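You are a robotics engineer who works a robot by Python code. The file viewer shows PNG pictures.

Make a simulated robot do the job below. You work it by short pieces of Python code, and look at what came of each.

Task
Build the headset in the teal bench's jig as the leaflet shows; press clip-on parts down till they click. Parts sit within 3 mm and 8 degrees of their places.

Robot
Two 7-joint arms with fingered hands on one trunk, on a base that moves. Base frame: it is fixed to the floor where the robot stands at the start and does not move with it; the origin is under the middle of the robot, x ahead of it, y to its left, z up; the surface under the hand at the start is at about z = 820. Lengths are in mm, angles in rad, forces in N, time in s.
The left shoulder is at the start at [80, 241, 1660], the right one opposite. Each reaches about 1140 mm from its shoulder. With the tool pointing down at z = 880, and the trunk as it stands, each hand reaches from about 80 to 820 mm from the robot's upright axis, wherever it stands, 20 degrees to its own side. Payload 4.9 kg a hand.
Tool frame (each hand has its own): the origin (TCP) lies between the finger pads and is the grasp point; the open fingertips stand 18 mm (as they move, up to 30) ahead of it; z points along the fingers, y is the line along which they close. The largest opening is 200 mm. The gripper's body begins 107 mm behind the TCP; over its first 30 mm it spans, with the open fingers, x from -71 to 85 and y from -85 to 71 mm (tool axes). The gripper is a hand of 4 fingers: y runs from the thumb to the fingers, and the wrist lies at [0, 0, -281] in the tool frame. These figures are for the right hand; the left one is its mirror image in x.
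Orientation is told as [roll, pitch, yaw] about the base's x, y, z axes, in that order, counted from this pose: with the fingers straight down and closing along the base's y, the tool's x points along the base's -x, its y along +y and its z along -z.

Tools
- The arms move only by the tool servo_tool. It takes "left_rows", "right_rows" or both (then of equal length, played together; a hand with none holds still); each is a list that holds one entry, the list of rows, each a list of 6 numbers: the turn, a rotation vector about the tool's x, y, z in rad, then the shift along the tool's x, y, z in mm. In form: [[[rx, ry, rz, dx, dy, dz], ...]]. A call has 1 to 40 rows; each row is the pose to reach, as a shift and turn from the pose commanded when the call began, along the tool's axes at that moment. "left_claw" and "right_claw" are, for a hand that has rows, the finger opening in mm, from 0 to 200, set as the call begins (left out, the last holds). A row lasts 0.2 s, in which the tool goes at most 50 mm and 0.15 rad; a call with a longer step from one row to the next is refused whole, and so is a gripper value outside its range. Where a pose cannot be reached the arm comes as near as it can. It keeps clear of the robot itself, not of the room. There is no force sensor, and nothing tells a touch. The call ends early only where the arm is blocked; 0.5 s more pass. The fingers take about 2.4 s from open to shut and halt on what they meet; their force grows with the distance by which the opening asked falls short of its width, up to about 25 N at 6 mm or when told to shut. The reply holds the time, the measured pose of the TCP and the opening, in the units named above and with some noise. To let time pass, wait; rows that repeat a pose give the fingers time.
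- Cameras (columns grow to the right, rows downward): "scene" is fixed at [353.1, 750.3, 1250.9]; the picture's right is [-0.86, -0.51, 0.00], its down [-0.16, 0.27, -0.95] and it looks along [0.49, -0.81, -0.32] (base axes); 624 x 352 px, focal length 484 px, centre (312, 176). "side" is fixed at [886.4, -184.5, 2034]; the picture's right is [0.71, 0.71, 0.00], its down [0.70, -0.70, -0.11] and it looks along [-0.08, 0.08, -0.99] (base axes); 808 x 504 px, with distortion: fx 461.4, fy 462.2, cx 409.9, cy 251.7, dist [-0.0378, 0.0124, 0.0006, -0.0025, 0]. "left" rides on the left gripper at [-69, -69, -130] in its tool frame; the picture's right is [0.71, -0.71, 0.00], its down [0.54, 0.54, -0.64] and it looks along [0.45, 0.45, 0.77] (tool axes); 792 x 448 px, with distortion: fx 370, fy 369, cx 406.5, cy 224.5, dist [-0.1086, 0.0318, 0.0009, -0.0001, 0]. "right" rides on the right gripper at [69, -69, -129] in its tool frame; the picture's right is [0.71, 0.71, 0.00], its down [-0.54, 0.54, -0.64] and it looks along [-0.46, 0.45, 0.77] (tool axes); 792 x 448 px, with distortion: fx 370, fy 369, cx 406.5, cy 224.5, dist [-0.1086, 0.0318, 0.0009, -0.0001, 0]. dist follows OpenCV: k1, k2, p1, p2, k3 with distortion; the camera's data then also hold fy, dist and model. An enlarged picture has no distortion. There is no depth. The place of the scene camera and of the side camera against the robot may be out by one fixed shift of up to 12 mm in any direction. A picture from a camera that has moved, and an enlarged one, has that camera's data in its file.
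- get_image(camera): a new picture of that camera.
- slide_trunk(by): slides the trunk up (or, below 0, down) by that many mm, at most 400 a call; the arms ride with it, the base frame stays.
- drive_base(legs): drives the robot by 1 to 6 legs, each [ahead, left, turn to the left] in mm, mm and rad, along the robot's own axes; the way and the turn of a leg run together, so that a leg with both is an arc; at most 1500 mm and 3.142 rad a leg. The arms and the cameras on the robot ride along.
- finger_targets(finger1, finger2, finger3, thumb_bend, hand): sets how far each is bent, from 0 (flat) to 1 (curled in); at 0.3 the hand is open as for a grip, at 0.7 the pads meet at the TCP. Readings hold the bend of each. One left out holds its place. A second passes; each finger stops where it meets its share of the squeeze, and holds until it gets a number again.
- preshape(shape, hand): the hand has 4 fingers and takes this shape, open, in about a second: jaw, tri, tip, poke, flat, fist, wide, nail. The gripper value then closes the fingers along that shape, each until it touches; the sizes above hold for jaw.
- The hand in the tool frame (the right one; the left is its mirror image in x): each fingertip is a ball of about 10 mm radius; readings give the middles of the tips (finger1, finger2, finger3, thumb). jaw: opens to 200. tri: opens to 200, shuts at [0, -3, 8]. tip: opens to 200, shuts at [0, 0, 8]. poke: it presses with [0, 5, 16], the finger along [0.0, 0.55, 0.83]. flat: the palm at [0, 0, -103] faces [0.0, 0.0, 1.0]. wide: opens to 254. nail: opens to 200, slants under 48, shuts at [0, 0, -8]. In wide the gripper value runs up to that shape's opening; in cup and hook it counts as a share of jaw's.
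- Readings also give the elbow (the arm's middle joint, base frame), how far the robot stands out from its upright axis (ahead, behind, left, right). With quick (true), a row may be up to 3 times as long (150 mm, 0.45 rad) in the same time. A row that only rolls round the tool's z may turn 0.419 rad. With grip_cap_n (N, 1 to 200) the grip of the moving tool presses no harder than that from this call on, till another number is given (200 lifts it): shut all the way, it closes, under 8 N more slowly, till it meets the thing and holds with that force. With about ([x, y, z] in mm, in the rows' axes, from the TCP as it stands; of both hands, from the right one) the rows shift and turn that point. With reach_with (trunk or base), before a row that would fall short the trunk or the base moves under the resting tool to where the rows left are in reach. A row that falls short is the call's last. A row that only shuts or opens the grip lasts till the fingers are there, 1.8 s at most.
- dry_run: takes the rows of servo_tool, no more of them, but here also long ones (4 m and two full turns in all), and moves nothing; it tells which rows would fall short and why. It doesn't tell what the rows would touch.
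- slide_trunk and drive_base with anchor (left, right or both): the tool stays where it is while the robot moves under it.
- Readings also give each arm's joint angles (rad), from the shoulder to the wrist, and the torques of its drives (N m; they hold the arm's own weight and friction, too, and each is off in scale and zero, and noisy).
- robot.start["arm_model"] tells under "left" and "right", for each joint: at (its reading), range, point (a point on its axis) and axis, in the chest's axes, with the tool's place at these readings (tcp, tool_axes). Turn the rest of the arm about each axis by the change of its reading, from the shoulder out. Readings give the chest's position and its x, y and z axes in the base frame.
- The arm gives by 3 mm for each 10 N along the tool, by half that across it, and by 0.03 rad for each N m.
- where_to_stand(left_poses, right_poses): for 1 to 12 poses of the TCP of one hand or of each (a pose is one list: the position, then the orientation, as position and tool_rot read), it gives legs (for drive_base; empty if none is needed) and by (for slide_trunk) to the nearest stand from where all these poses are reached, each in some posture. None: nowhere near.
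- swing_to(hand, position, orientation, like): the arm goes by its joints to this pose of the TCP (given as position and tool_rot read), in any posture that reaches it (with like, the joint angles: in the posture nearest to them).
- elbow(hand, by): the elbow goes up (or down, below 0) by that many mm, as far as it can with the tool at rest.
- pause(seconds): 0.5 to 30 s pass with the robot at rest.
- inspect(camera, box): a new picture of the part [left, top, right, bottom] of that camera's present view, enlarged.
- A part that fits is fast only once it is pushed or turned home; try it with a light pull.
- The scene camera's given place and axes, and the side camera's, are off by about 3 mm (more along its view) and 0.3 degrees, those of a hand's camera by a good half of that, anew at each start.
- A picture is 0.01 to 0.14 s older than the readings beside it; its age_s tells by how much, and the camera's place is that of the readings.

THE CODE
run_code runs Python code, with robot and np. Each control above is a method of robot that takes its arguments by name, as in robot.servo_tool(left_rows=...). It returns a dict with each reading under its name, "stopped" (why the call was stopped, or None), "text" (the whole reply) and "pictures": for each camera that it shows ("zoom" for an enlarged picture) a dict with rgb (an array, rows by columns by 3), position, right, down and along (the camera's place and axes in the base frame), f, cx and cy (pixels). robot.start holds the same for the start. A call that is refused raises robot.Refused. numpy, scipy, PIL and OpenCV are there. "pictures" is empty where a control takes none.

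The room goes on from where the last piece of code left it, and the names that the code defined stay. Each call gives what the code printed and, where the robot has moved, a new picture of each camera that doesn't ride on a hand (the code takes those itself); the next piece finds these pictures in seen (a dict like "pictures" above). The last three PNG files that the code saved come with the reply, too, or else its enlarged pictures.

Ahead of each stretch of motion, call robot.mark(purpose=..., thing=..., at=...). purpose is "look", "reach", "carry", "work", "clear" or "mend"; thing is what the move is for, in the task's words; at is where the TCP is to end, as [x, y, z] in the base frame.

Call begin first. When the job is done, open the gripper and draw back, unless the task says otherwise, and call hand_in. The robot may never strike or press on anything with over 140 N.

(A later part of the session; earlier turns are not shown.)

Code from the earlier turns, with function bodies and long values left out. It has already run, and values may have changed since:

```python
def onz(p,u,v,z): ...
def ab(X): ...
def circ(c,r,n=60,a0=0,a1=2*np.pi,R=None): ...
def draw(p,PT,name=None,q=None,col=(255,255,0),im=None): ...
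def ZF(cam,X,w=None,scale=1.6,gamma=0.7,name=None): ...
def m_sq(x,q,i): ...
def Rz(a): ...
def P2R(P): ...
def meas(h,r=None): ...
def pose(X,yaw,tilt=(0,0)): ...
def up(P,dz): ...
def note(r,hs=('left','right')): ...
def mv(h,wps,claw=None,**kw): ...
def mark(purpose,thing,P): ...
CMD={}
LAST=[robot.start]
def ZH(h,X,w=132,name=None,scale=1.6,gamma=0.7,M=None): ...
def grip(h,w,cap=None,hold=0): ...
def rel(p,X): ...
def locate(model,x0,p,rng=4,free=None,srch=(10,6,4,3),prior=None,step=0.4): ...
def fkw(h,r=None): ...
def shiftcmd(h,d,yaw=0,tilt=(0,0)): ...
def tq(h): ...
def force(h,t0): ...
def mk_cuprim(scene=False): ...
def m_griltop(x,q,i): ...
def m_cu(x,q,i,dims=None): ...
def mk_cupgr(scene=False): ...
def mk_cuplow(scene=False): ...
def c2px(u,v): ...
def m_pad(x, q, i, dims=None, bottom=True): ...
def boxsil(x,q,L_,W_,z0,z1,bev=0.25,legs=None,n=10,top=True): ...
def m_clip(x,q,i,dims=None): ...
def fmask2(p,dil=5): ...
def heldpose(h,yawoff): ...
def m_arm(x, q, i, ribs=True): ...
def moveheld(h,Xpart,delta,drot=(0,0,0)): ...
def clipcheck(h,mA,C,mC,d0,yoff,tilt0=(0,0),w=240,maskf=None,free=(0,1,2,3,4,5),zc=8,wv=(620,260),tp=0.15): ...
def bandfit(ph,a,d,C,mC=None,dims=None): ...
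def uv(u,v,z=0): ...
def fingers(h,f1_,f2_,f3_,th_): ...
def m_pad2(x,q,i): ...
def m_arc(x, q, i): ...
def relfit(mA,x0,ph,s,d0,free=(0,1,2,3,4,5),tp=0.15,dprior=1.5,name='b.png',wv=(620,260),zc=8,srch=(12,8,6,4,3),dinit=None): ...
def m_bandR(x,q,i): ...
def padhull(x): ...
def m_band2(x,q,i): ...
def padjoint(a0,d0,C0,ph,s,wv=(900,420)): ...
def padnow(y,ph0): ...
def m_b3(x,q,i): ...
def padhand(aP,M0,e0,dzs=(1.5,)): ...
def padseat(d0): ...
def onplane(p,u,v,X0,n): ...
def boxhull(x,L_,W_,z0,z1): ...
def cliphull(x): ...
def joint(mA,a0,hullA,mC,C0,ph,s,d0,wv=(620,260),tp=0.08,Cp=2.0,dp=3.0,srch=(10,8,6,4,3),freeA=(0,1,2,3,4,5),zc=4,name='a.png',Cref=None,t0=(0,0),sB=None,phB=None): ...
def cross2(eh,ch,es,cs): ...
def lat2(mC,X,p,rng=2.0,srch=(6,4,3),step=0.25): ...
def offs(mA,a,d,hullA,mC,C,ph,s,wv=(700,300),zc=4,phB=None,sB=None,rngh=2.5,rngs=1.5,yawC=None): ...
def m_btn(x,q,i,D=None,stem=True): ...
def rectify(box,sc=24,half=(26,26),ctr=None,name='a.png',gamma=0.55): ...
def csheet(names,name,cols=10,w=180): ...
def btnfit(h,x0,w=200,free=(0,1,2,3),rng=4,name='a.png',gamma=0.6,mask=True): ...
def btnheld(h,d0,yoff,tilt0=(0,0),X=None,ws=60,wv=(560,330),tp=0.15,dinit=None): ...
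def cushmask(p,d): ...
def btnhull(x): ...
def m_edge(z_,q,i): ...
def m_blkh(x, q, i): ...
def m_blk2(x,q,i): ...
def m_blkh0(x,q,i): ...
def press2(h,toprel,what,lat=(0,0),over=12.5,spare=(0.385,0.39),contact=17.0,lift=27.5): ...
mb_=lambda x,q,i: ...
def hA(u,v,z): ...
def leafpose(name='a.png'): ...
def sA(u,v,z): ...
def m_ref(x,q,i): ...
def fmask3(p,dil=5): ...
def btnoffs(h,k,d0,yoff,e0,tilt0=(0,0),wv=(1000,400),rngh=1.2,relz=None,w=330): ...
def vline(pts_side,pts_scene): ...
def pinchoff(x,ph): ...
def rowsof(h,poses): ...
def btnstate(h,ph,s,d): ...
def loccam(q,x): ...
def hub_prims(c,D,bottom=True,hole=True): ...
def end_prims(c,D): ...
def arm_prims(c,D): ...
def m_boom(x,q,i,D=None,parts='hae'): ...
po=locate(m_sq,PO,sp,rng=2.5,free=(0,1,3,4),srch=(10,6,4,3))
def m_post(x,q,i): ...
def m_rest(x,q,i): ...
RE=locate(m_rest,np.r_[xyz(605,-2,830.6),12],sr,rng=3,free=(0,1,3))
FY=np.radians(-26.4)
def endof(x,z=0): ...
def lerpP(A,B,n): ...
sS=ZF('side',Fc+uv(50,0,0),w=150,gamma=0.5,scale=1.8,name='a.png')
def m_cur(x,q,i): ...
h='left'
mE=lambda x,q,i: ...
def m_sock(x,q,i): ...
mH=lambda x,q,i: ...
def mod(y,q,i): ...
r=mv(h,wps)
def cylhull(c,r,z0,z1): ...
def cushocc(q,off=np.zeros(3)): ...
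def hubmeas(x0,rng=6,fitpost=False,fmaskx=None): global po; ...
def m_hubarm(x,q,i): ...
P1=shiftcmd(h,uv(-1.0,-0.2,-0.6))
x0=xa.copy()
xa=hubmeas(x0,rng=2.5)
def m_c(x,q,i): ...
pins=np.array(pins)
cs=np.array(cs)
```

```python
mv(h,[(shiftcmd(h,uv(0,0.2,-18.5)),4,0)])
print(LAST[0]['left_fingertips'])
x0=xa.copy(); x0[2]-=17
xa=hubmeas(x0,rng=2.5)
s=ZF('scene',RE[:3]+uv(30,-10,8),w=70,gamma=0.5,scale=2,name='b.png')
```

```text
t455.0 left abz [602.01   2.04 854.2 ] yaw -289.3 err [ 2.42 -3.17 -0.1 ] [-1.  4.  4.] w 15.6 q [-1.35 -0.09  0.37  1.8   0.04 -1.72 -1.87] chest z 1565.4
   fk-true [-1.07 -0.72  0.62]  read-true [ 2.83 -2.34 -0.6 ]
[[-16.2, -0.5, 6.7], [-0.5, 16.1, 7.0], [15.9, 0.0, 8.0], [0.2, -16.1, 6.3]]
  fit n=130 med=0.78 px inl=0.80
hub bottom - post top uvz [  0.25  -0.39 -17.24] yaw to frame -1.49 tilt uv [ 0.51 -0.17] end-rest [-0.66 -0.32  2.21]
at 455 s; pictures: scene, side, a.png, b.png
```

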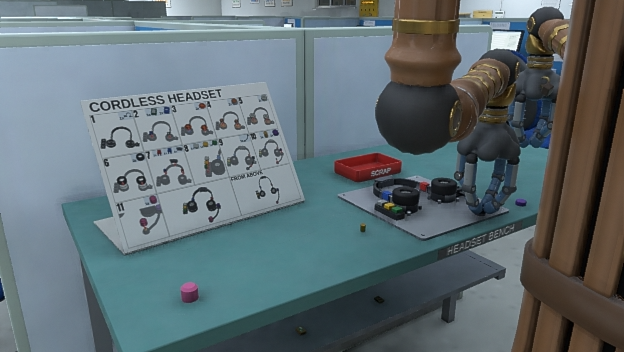

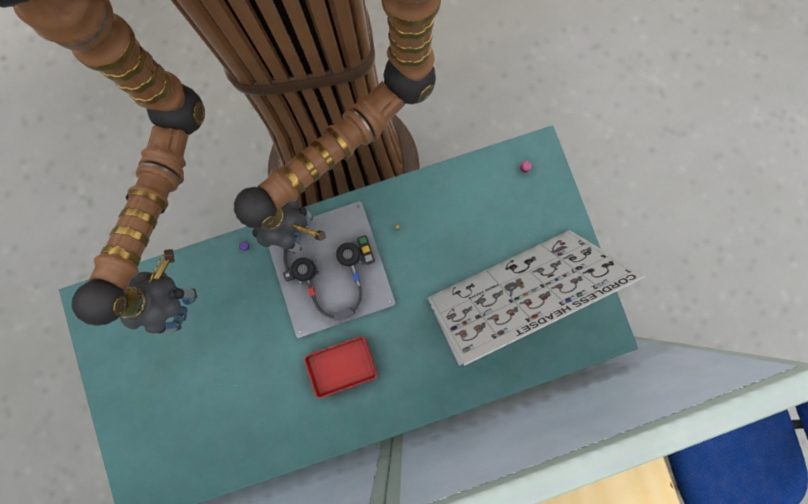

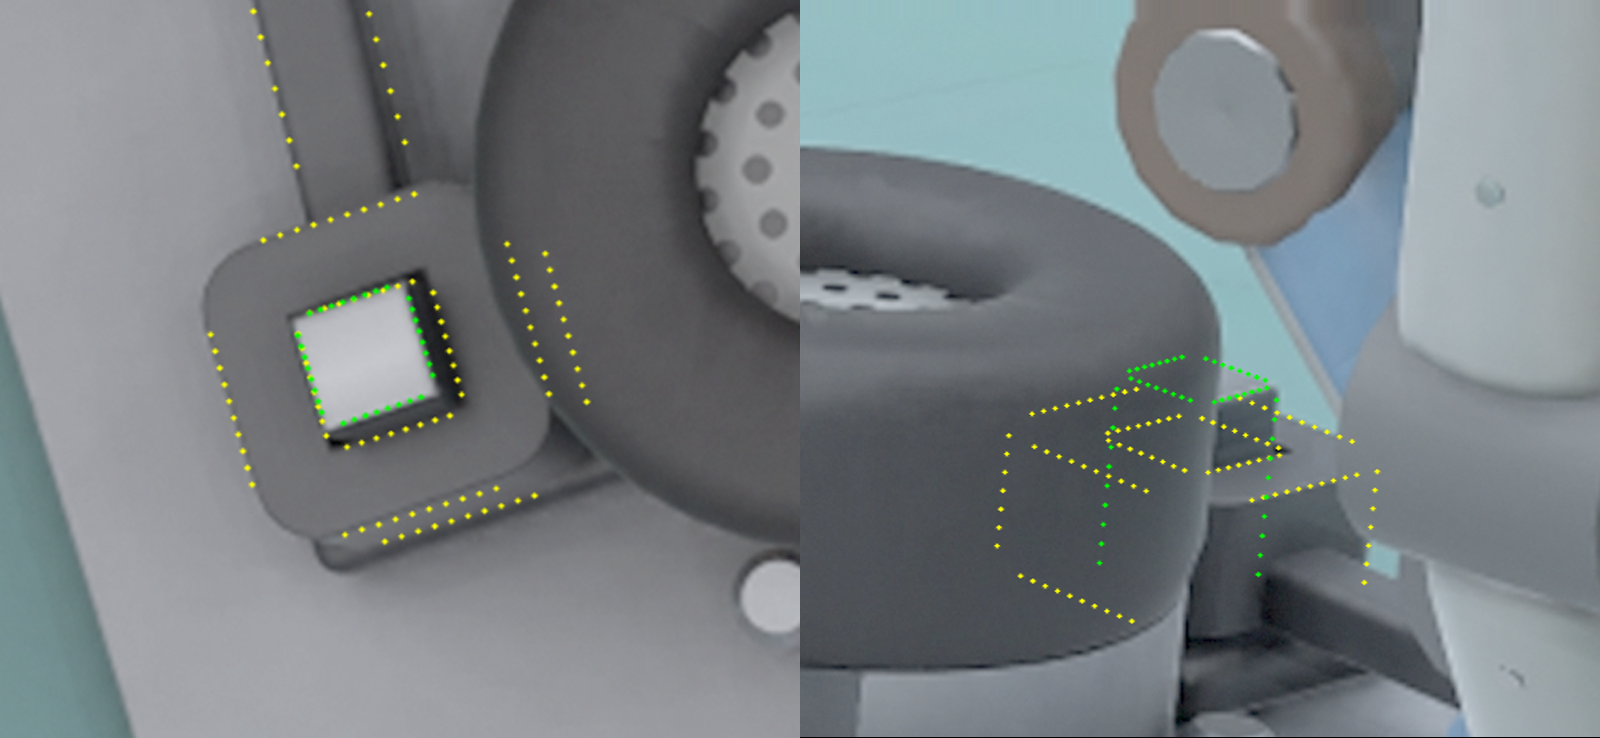

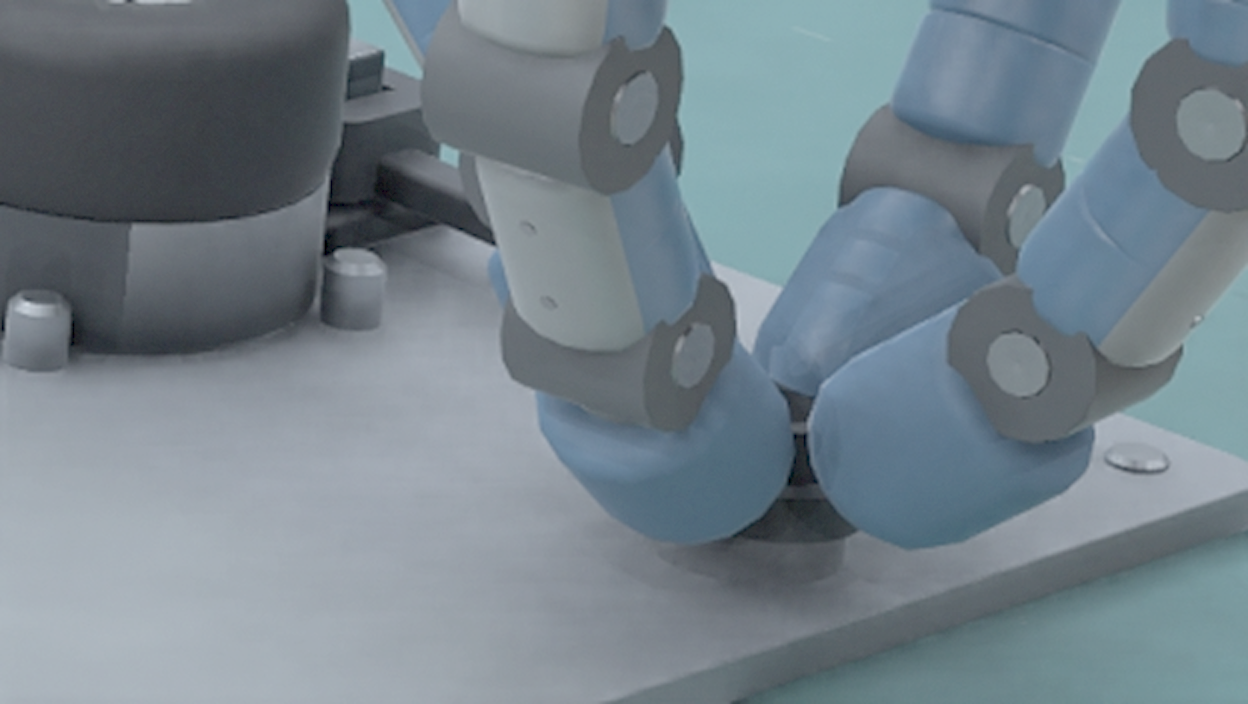

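```python
grip(h,30,cap=200)
M=meas(h); dL=np.r_[endof(xa)[:2]-M[:2],-2.2]; print(dL)
PH=pose(np.r_[po[:2]-dL[:2],900],np.radians(-296.4))
PH[:3]+=uv(0,-1,0); PH[:2]+=CMD[h][:2]-M[:2]
mark('work','press the boom hub home',np.r_[PH[:2],862])
mv(h,[(up(CMD[h],30),12,10),(PH,25,0)])
fingers(h,0.33,0.687,0.33,0.687)
s=ZF('scene',np.r_[po[:2],850]+uv(-40,10,0),w=90,gamma=0.5,scale=2,name='b.png')
ph=fmask2(ZH(h,np.r_[po[:2],845]-dL,w=260,gamma=0.5,name='c.png'))
```

```text
t456.1 left abz [602.19   2.36 853.8 ] yaw -289.3 err [ 2.72 -2.97 -0.5 ] [-1.  4.  4.] w 30.3 q [-1.35 -0.09  0.37  1.8   0.04 -1.71 -1.87] chest z 1565.4
   fk-true [-0.82 -1.22  0.62]  read-true [ 3.01 -2.02 -1.  ]
[[-23.3, 0.0, 7.9], [0.9, 23.7, 8.1], [23.9, 0.7, 8.0], [0.0, -23.9, 7.8]]
[-0.98 -5.44 -2.2 ]
t458.2 left abz [709.03 -43.72 899.  ] yaw -295.9 err [ 1.06 -3.06 -1.  ] [-0.  2.  8.] w 30.5 q [-1.31  0.15  0.56  1.67 -0.08 -1.79 -2.25] chest z 1565.8
   fk-true [-3.38 -0.98  0.34]  read-true [ 1.57 -2.85 -1.5 ]
t459.4 [[-66.5, 0.6, 16.0], [0.4, 15.8, 8.6], [67.1, -0.5, 16.0], [-0.2, -15.4, 8.6]] [0.46, 0.68, 0.46, 0.68]
at 459 s; pictures: scene, side, b.png, c.png
```

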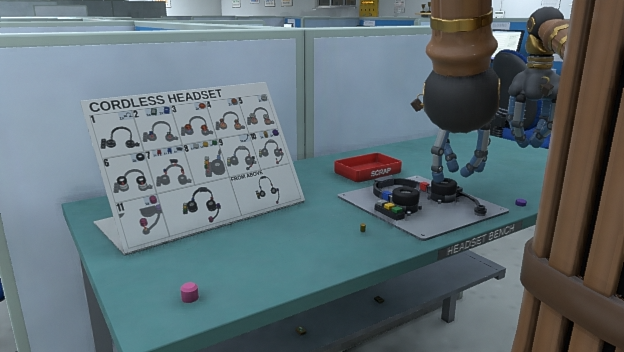

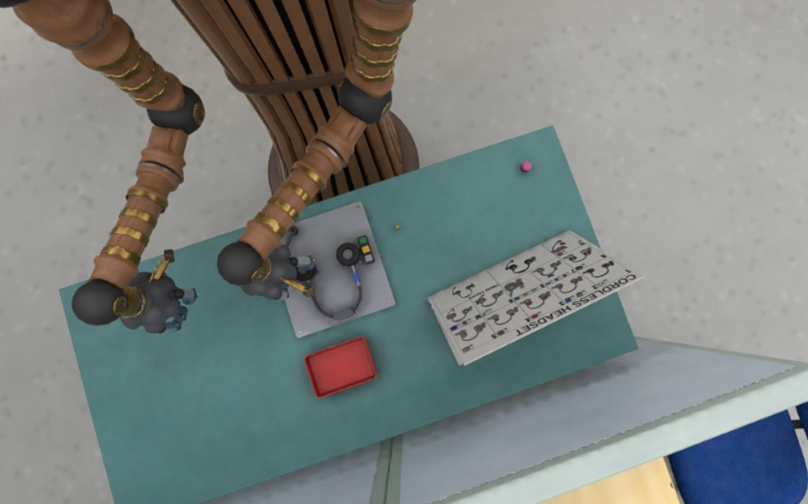

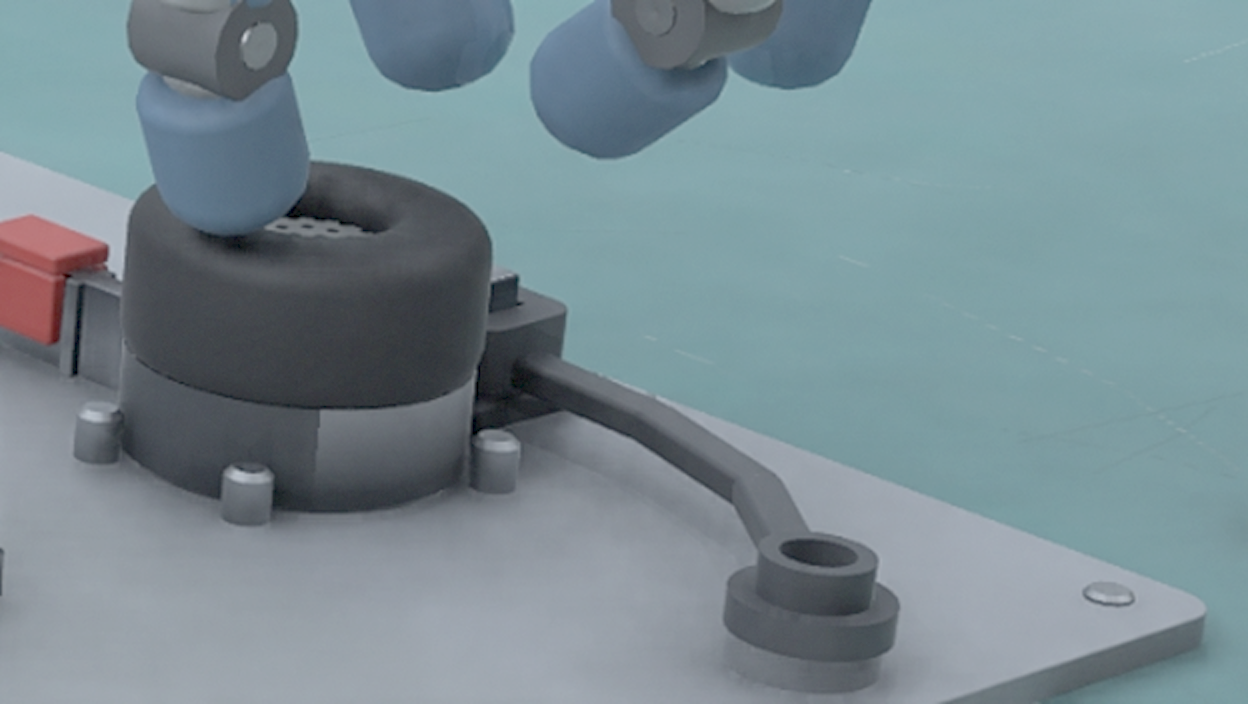

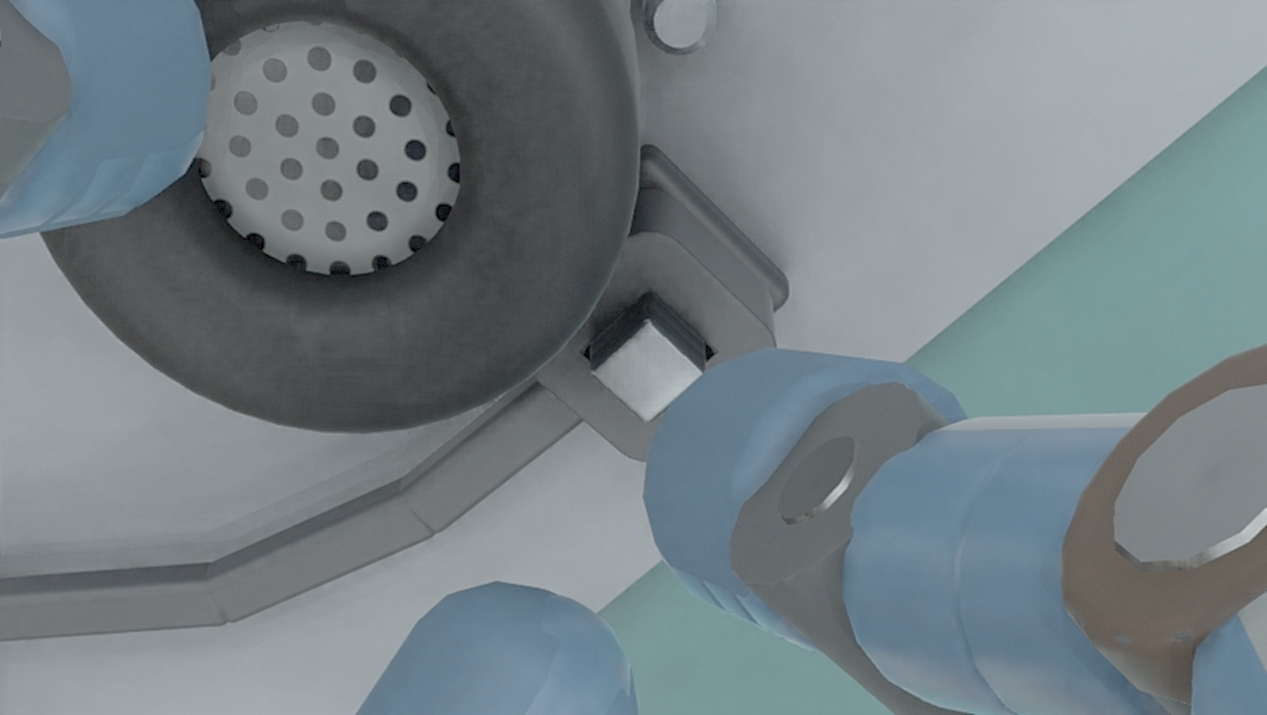

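```python
r=robot.get_image(camera='left'); note(r,()); print(r['t'],r['left_fingertips'])
s=ZF('scene',np.r_[po[:2],838]+uv(-8,0,0),w=30,gamma=0.4,scale=1.6,name='b.png')
ph=fmask2(ZH(h,np.r_[po[:2],845]-dL,w=200,gamma=0.5))
PS=9.0
ph_post=locate(m_sq,np.r_[po[:3]-dL,po[3:]],ph,rng=4,free=(0,1,2),srch=(8,5,3))
print(rel(ph,ph_post[:3]))
draw(ph,m_sq(ph_post,ph,0),name='a.png')
```

```text
Traceback (most recent call last):
  File "code334", line 1, in <module>
    r=robot.get_image(camera='left'); note(r,()); print(r['t'],r['left_fingertips'])
                                      ~~~~^^^^^^
KeyError: 't'
at 459 s; pictures: none, as the robot has not moved
```

```python
print(r.keys()); print(r['text'][:600])
s=ZF('scene',np.r_[po[:2],838]+uv(-8,0,0),w=30,gamma=0.4,scale=1.6,name='b.png')
s2=ZF('scene',np.r_[po[:2],860]+uv(0,60,0),w=70,gamma=0.5,scale=1.6,name='c.png')
ph=fmask2(ZH(h,np.r_[po[:2],845]-dL,w=200,gamma=0.5))
ph_post=locate(m_sq,np.r_[po[:3]-dL,po[3:]],ph,rng=4,free=(0,1,2),srch=(8,5,3))
print(rel(ph,ph_post[:3]))
draw(ph,m_sq(ph_post,ph,0),name='a.png')
```

```text
dict_keys(['stopped', 'text', 'taken', 'pictures'])
taken
Traceback (most recent call last):
  File "code335", line 4, in <module>
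    ph=fmask2(ZH(h,np.r_[po[:2],845]-dL,w=200,gamma=0.5))
              ~~^^^^^^^^^^^^^^^^^^^^^^^^^^^^^^^^^^^^^^^^
  File "code34", line 9, in ZH
    M=meas(h) if M is None else M; R=P2R(M); pos=M[:3]+R@CT[h][0]; A=R@CT[h][1]
      ~~~~^^^
KeyError: 'left_position'
at 459 s; pictures: b.png, c.png
```

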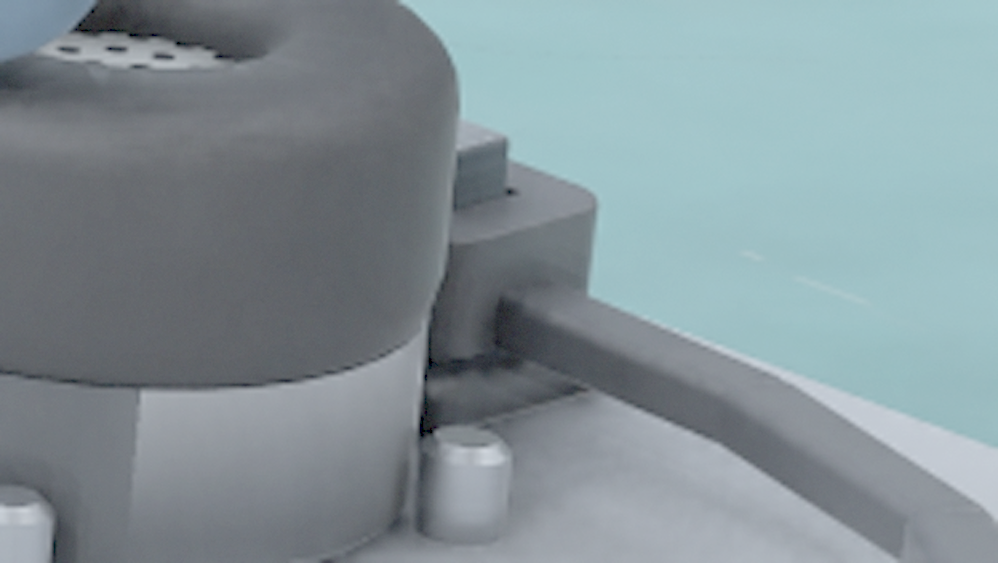

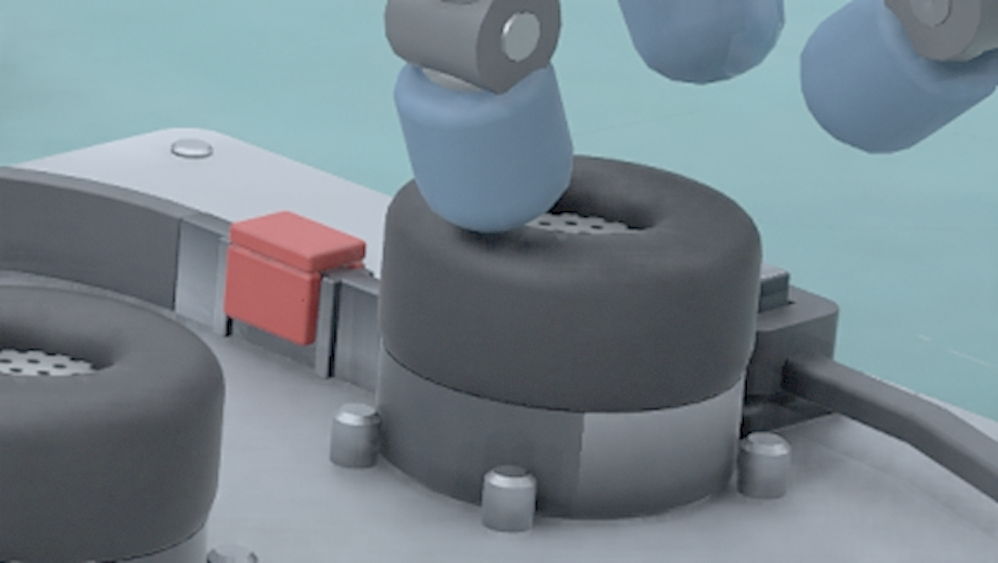

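```python
r=robot.pause(seconds=1.0); note(r); print(r['left_fingertips'])
ph=fmask2(ZH(h,np.r_[po[:2],845]-dL,w=200,gamma=0.5))
ph_post=locate(m_sq,np.r_[po[:3]-dL,po[3:]],ph,rng=4,free=(0,1,2),srch=(8,5,3))
print(rel(ph,ph_post[:3]))
draw(ph,m_sq(ph_post,ph,0),name='a.png')
s2=ZF('scene',np.r_[po[:2],860]+uv(0,50,0),w=80,gamma=0.5,scale=1.6,name='c.png')
```

```text
t460.4 left abz [708.89 -44.12 899.3 ] yaw -295.9 err [ 0.76 -3.36 -0.7 ] [-3.  1.  8.] w 86.5 q [-1.31  0.15  0.56  1.67 -0.08 -1.79 -2.25] chest z 1565.8
t460.4 right abz [ 702.03 -290.56  934.2 ] yaw -116.1 err [ 1.57 -1.4  -0.8 ] [-5.  1.  5.] w 15.7 q [ 0.28 -0.08  0.04  2.   -0.   -1.91 -0.49] chest z 1565.8
[[-100.0, 0.1, 8.7], [0.4, 15.8, 8.6], [98.4, -0.3, 9.8], [-0.2, -15.4, 8.6]]
  fit n=27 med=0.22 px inl=1.00
[-2.04 -3.49 49.11]
at 460 s; pictures: scene, side, a.png, c.png
```

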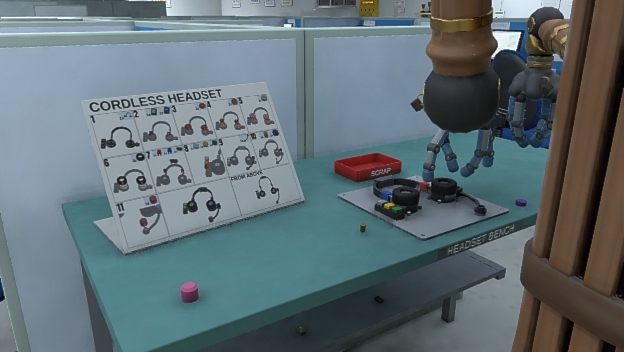

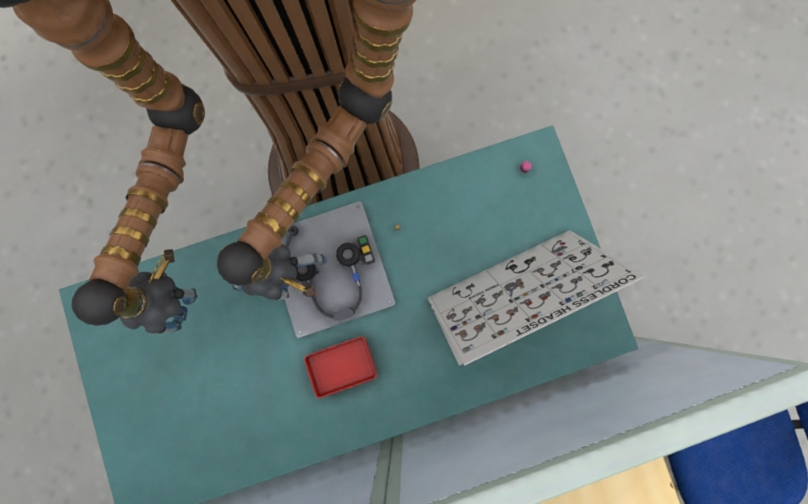

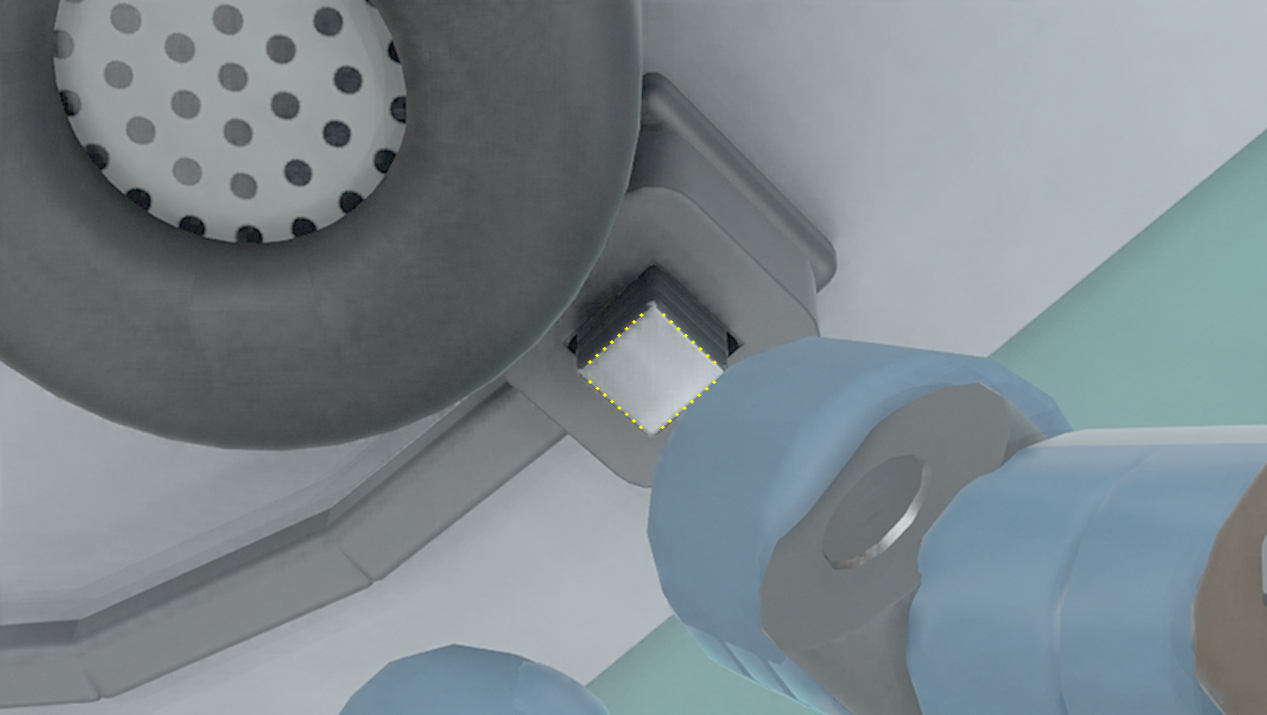

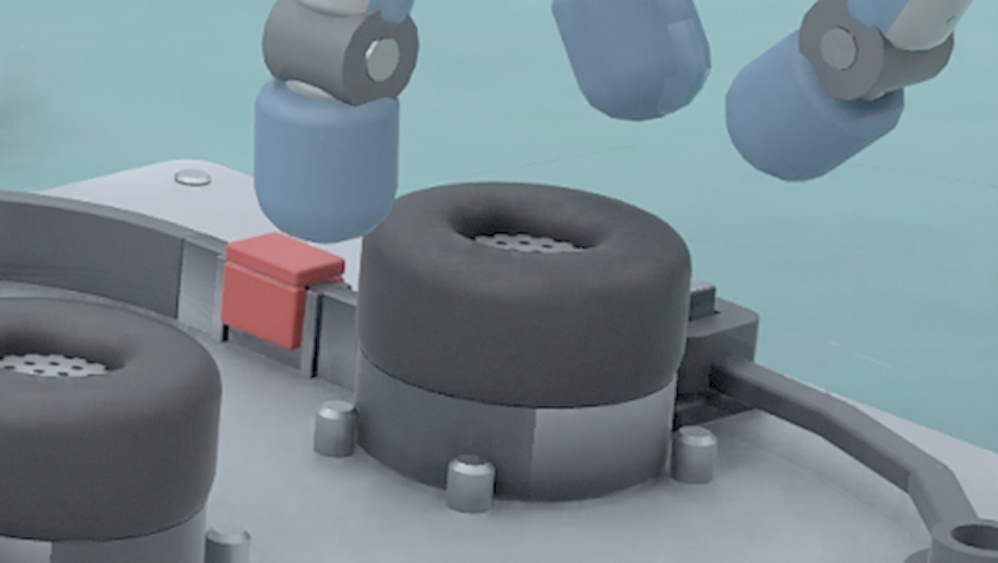

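```python
fingers(h,0.33,0.70,0.33,0.70)
B=shiftcmd(h,P2R(CMD[h])@np.array([-1.6,-3.9,33.0]))
mv(h,[(up(B,20),12,5),(up(B,5),10,0)])
print(LAST[0]['left_fingertips'])
ph=fmask2(ZH(h,np.r_[po[:2],845]-dL,w=200,gamma=0.5,name='a.png'))
s=ZF('scene',np.r_[po[:2],845]+uv(-8,0,0),w=36,gamma=0.4,scale=1.6,name='b.png')
```

```text
t461.3 [[-101.8, 0.1, 8.0], [0.2, 9.6, 7.2], [101.7, 0.0, 8.0], [0.5, -10.5, 7.3]] [0.33, 0.7, 0.33, 0.7]
t462.3 left abz [714.4  -43.07 872.6 ] yaw -295.9 err [ 1.95 -4.56  0.6 ] [-1.  0.  8.] w 88.0 q [-1.29  0.15  0.56  1.61 -0.08 -1.73 -2.25] chest z 1565.9
   fk-true [-0.98 -1.53  1.06]  read-true [ 3.03 -3.8   0.1 ]
[[-101.8, 0.1, 8.0], [0.2, 9.6, 7.2], [101.7, 0.0, 8.0], [0.5, -10.5, 7.3]]
at 462 s; pictures: scene, side, a.png, b.png
```

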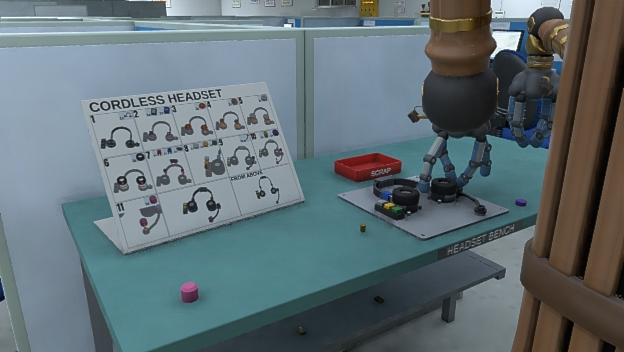

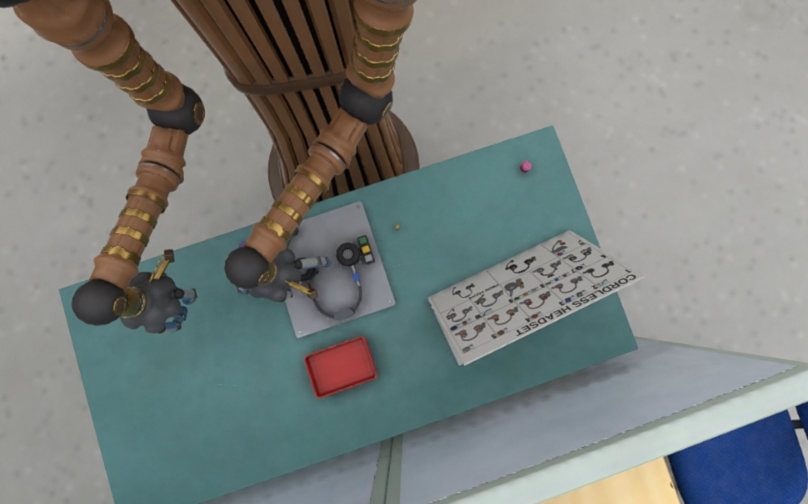

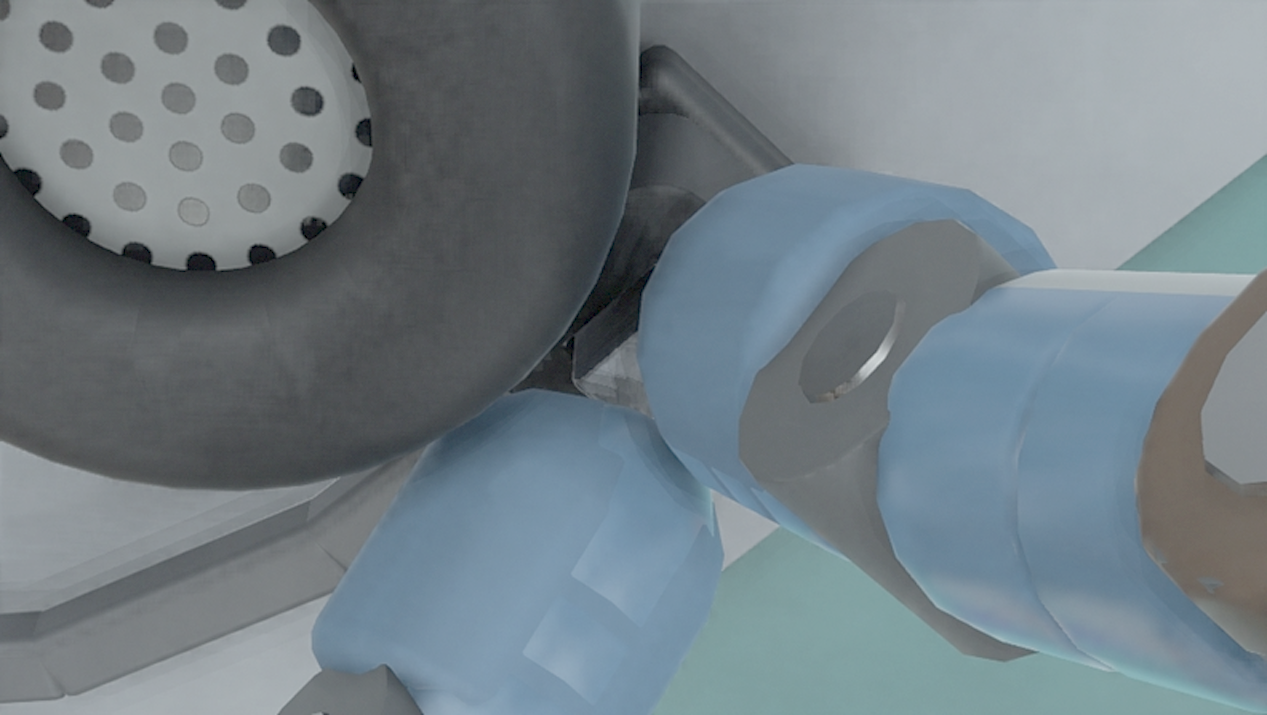

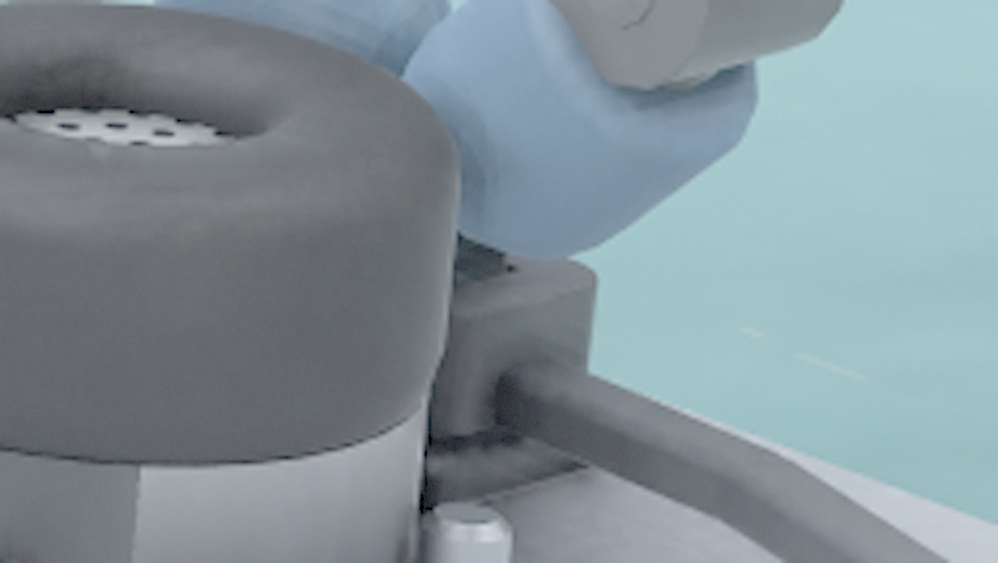

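```python
t0=tq(h); F0=fkw(h)
mv(h,[(up(B,-12.5),6,0)])
print('fk',Rz(FY).T@(fkw(h)-F0)[:3],force(h,t0),LAST[0]['left_fingertips'])
s=ZF('scene',np.r_[po[:2],845]+uv(-8,0,0),w=36,gamma=0.4,scale=1.6,name='b.png')
s2=ZF('scene',np.r_[po[:2],850]+uv(-40,10,0),w=90,gamma=0.5,scale=2,name='c.png')
```

```text
t463.4 left abz [712.34 -42.53 864.  ] yaw -296.0 err [ 0.35 -3.16  9.5 ] [-5.  4.  7.] w 88.0 q [-1.28  0.15  0.56  1.58 -0.07 -1.7  -2.25] chest z 1567.3
   fk-true [-2.7  -2.77 11.49]  read-true [ 0.98 -3.25  9.  ]
fk [-1.72 -1.24 -7.07] (np.float64(-21.473834537323594), array([  6.57,  -9.47, -28.57])) [[-101.8, 0.1, 8.0], [-0.8, 7.0, 6.4], [101.7, 0.0, 8.0], [0.5, -10.5, 7.3]]
at 463 s; pictures: scene, side, b.png, c.png
```

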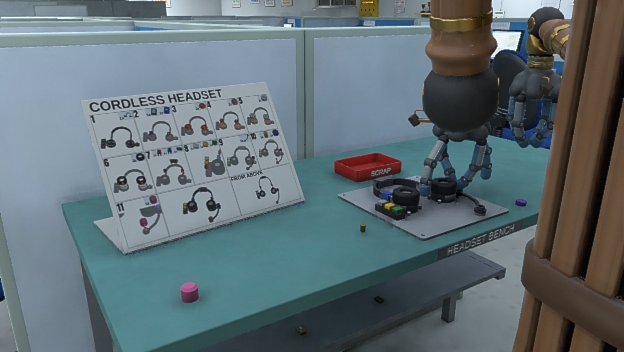

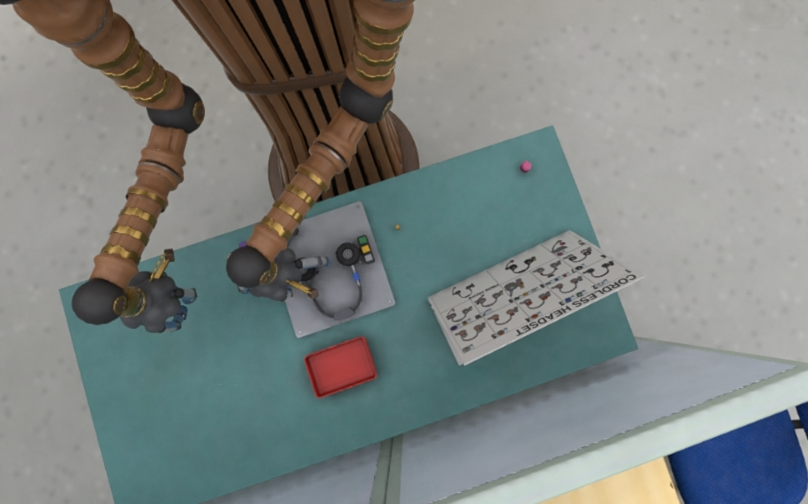

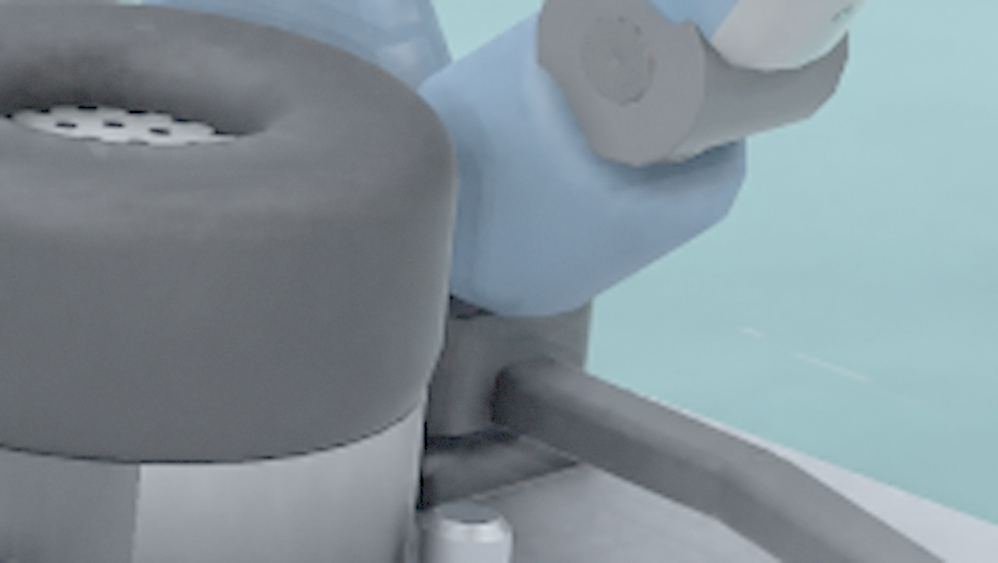

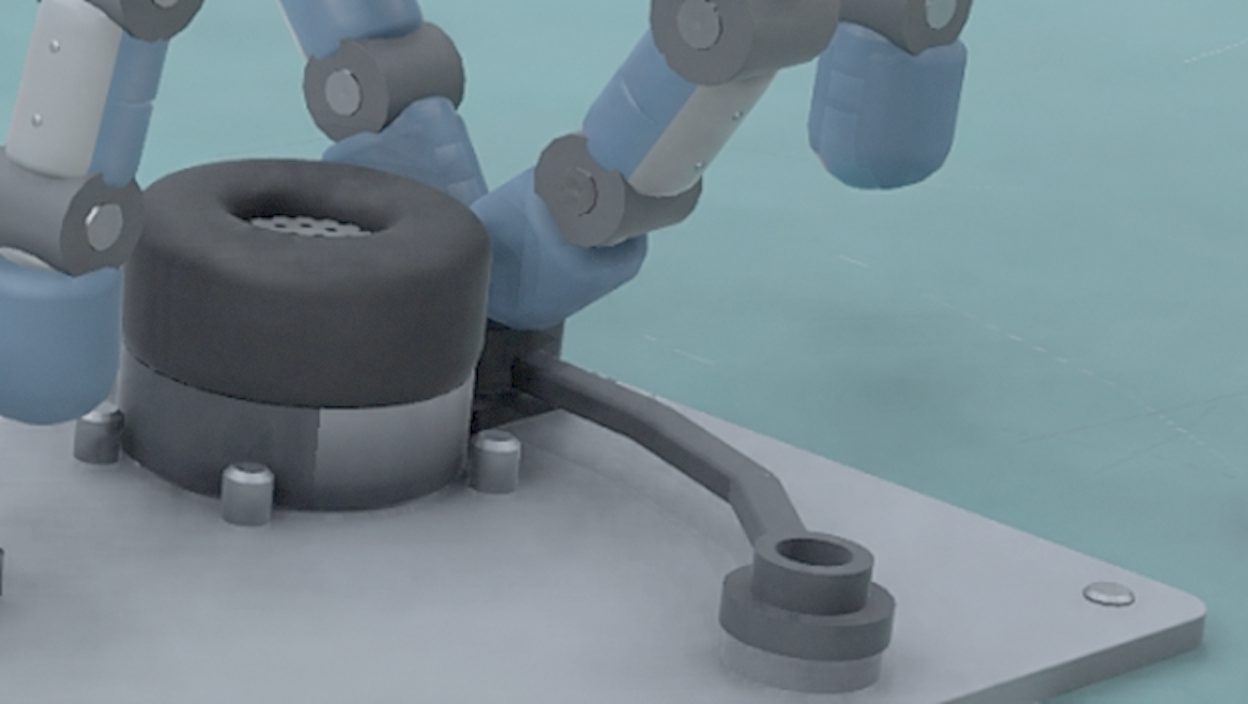

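```python
mark('mend','press the boom hub home',up(B,-13))
mv(h,[(up(B,4),8,0)])
fingers(h,0.33,0.683,0.33,0.683)
ph=fmask2(ZH(h,np.r_[po[:2],845]-dL,w=200,gamma=0.45))
pp=locate(m_sq,np.r_[ph_post[:2],852.2,ph_post[3:]],ph,rng=4,free=(0,1),srch=(8,5,3))
print(rel(ph,pp[:3]))
draw(ph,m_sq(pp,ph,0),name='a.png')
s=ZF('scene',np.r_[po[:2],845]+uv(-8,0,0),w=36,gamma=0.4,scale=1.6,name='b.png')
```

```text
t464.5 left abz [714.05 -41.01 871.4 ] yaw -296.0 err [ 2.55 -2.56  0.4 ] [ 2. -3.  7.] w 88.0 q [-1.28  0.15  0.55  1.61 -0.08 -1.73 -2.25] chest z 1565.3
   fk-true [-1.93 -3.5   1.97]  read-true [ 2.68 -1.74 -0.1 ]
t465.4 [[-101.8, 0.1, 8.0], [-0.7, 14.8, 7.8], [101.7, 0.0, 8.0], [0.4, -14.1, 8.8]] [0.33, 0.68, 0.33, 0.68]
  fit n=21 med=0.19 px inl=1.00
[-0.01  0.51 19.6 ]
at 465 s; pictures: scene, side, a.png, b.png
```

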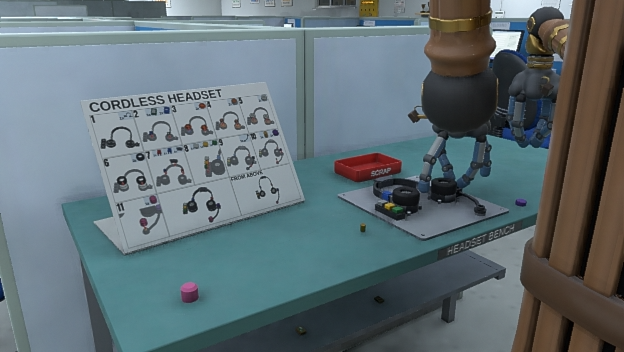

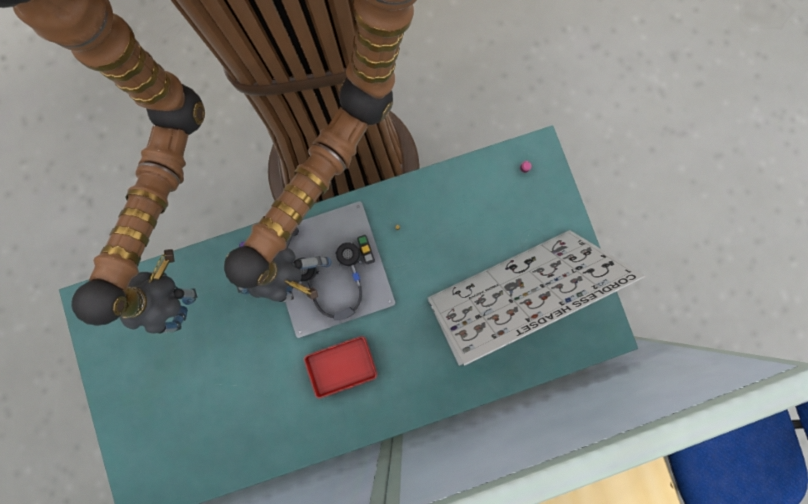

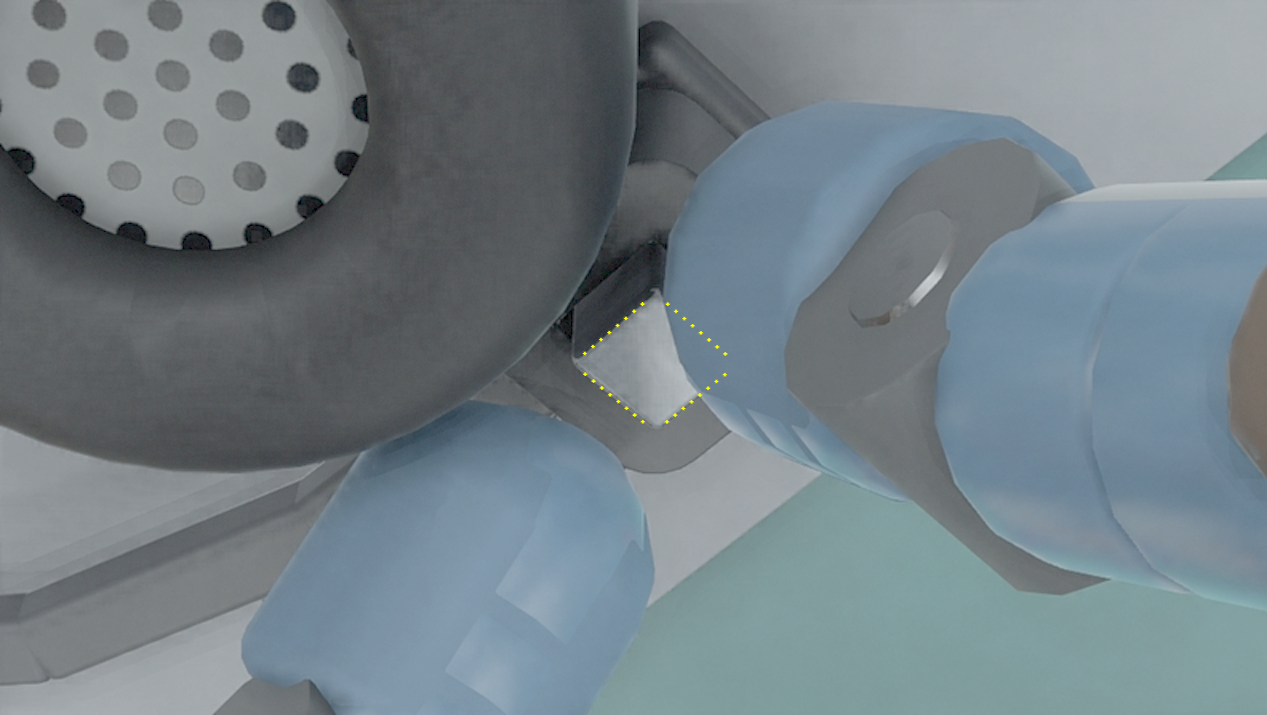

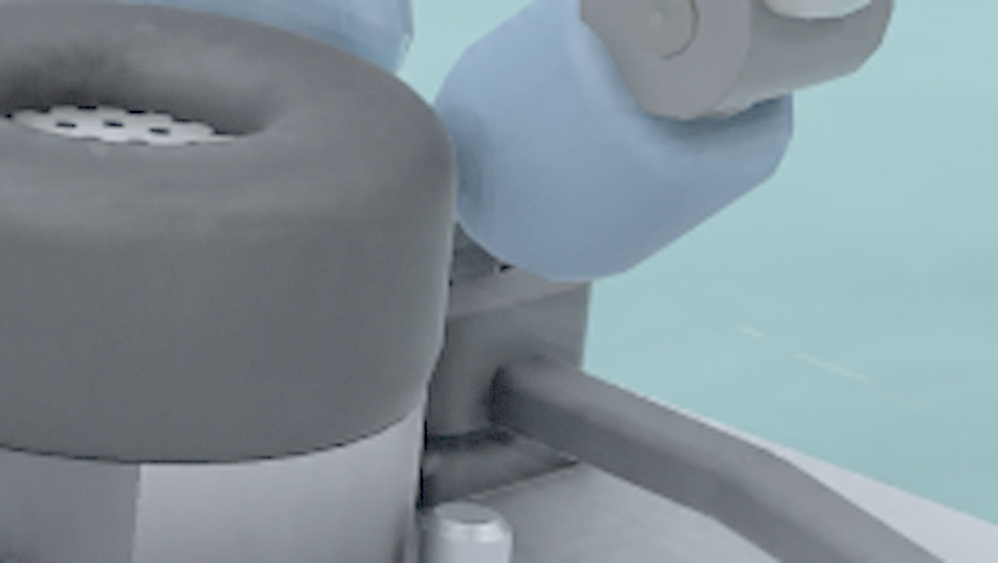

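```python
t0=tq(h); F0=fkw(h)
mv(h,[(up(B,-13.5),6,0)])
print('fk',Rz(FY).T@(fkw(h)-F0)[:3],force(h,t0),LAST[0]['left_fingertips'])
s=ZF('scene',np.r_[po[:2],845]+uv(-8,0,0),w=36,gamma=0.4,scale=1.6,name='b.png')
ph=fmask2(ZH(h,np.r_[po[:2],845]-dL,w=200,gamma=0.45,name='a.png'))
```

```text
t466.5 left abz [711.49 -43.28 861.2 ] yaw -296.1 err [-0.75 -3.46  7.7 ] [1. 2. 5.] w 88.4 q [-1.27  0.15  0.55  1.57 -0.07 -1.7  -2.25] chest z 1567.5
   fk-true [-3.49  0.1   9.77]  read-true [ 0.12 -4.01  7.2 ]
fk [-2.35  2.87 -9.71] (np.float64(-17.37673507573807), array([  3.3 ,  -4.77, -21.  ])) [[-101.8, 0.1, 8.0], [-1.3, 12.1, 5.8], [101.7, 0.0, 8.0], [0.4, -14.1, 8.8]]
at 466 s; pictures: scene, side, b.png, a.png
```

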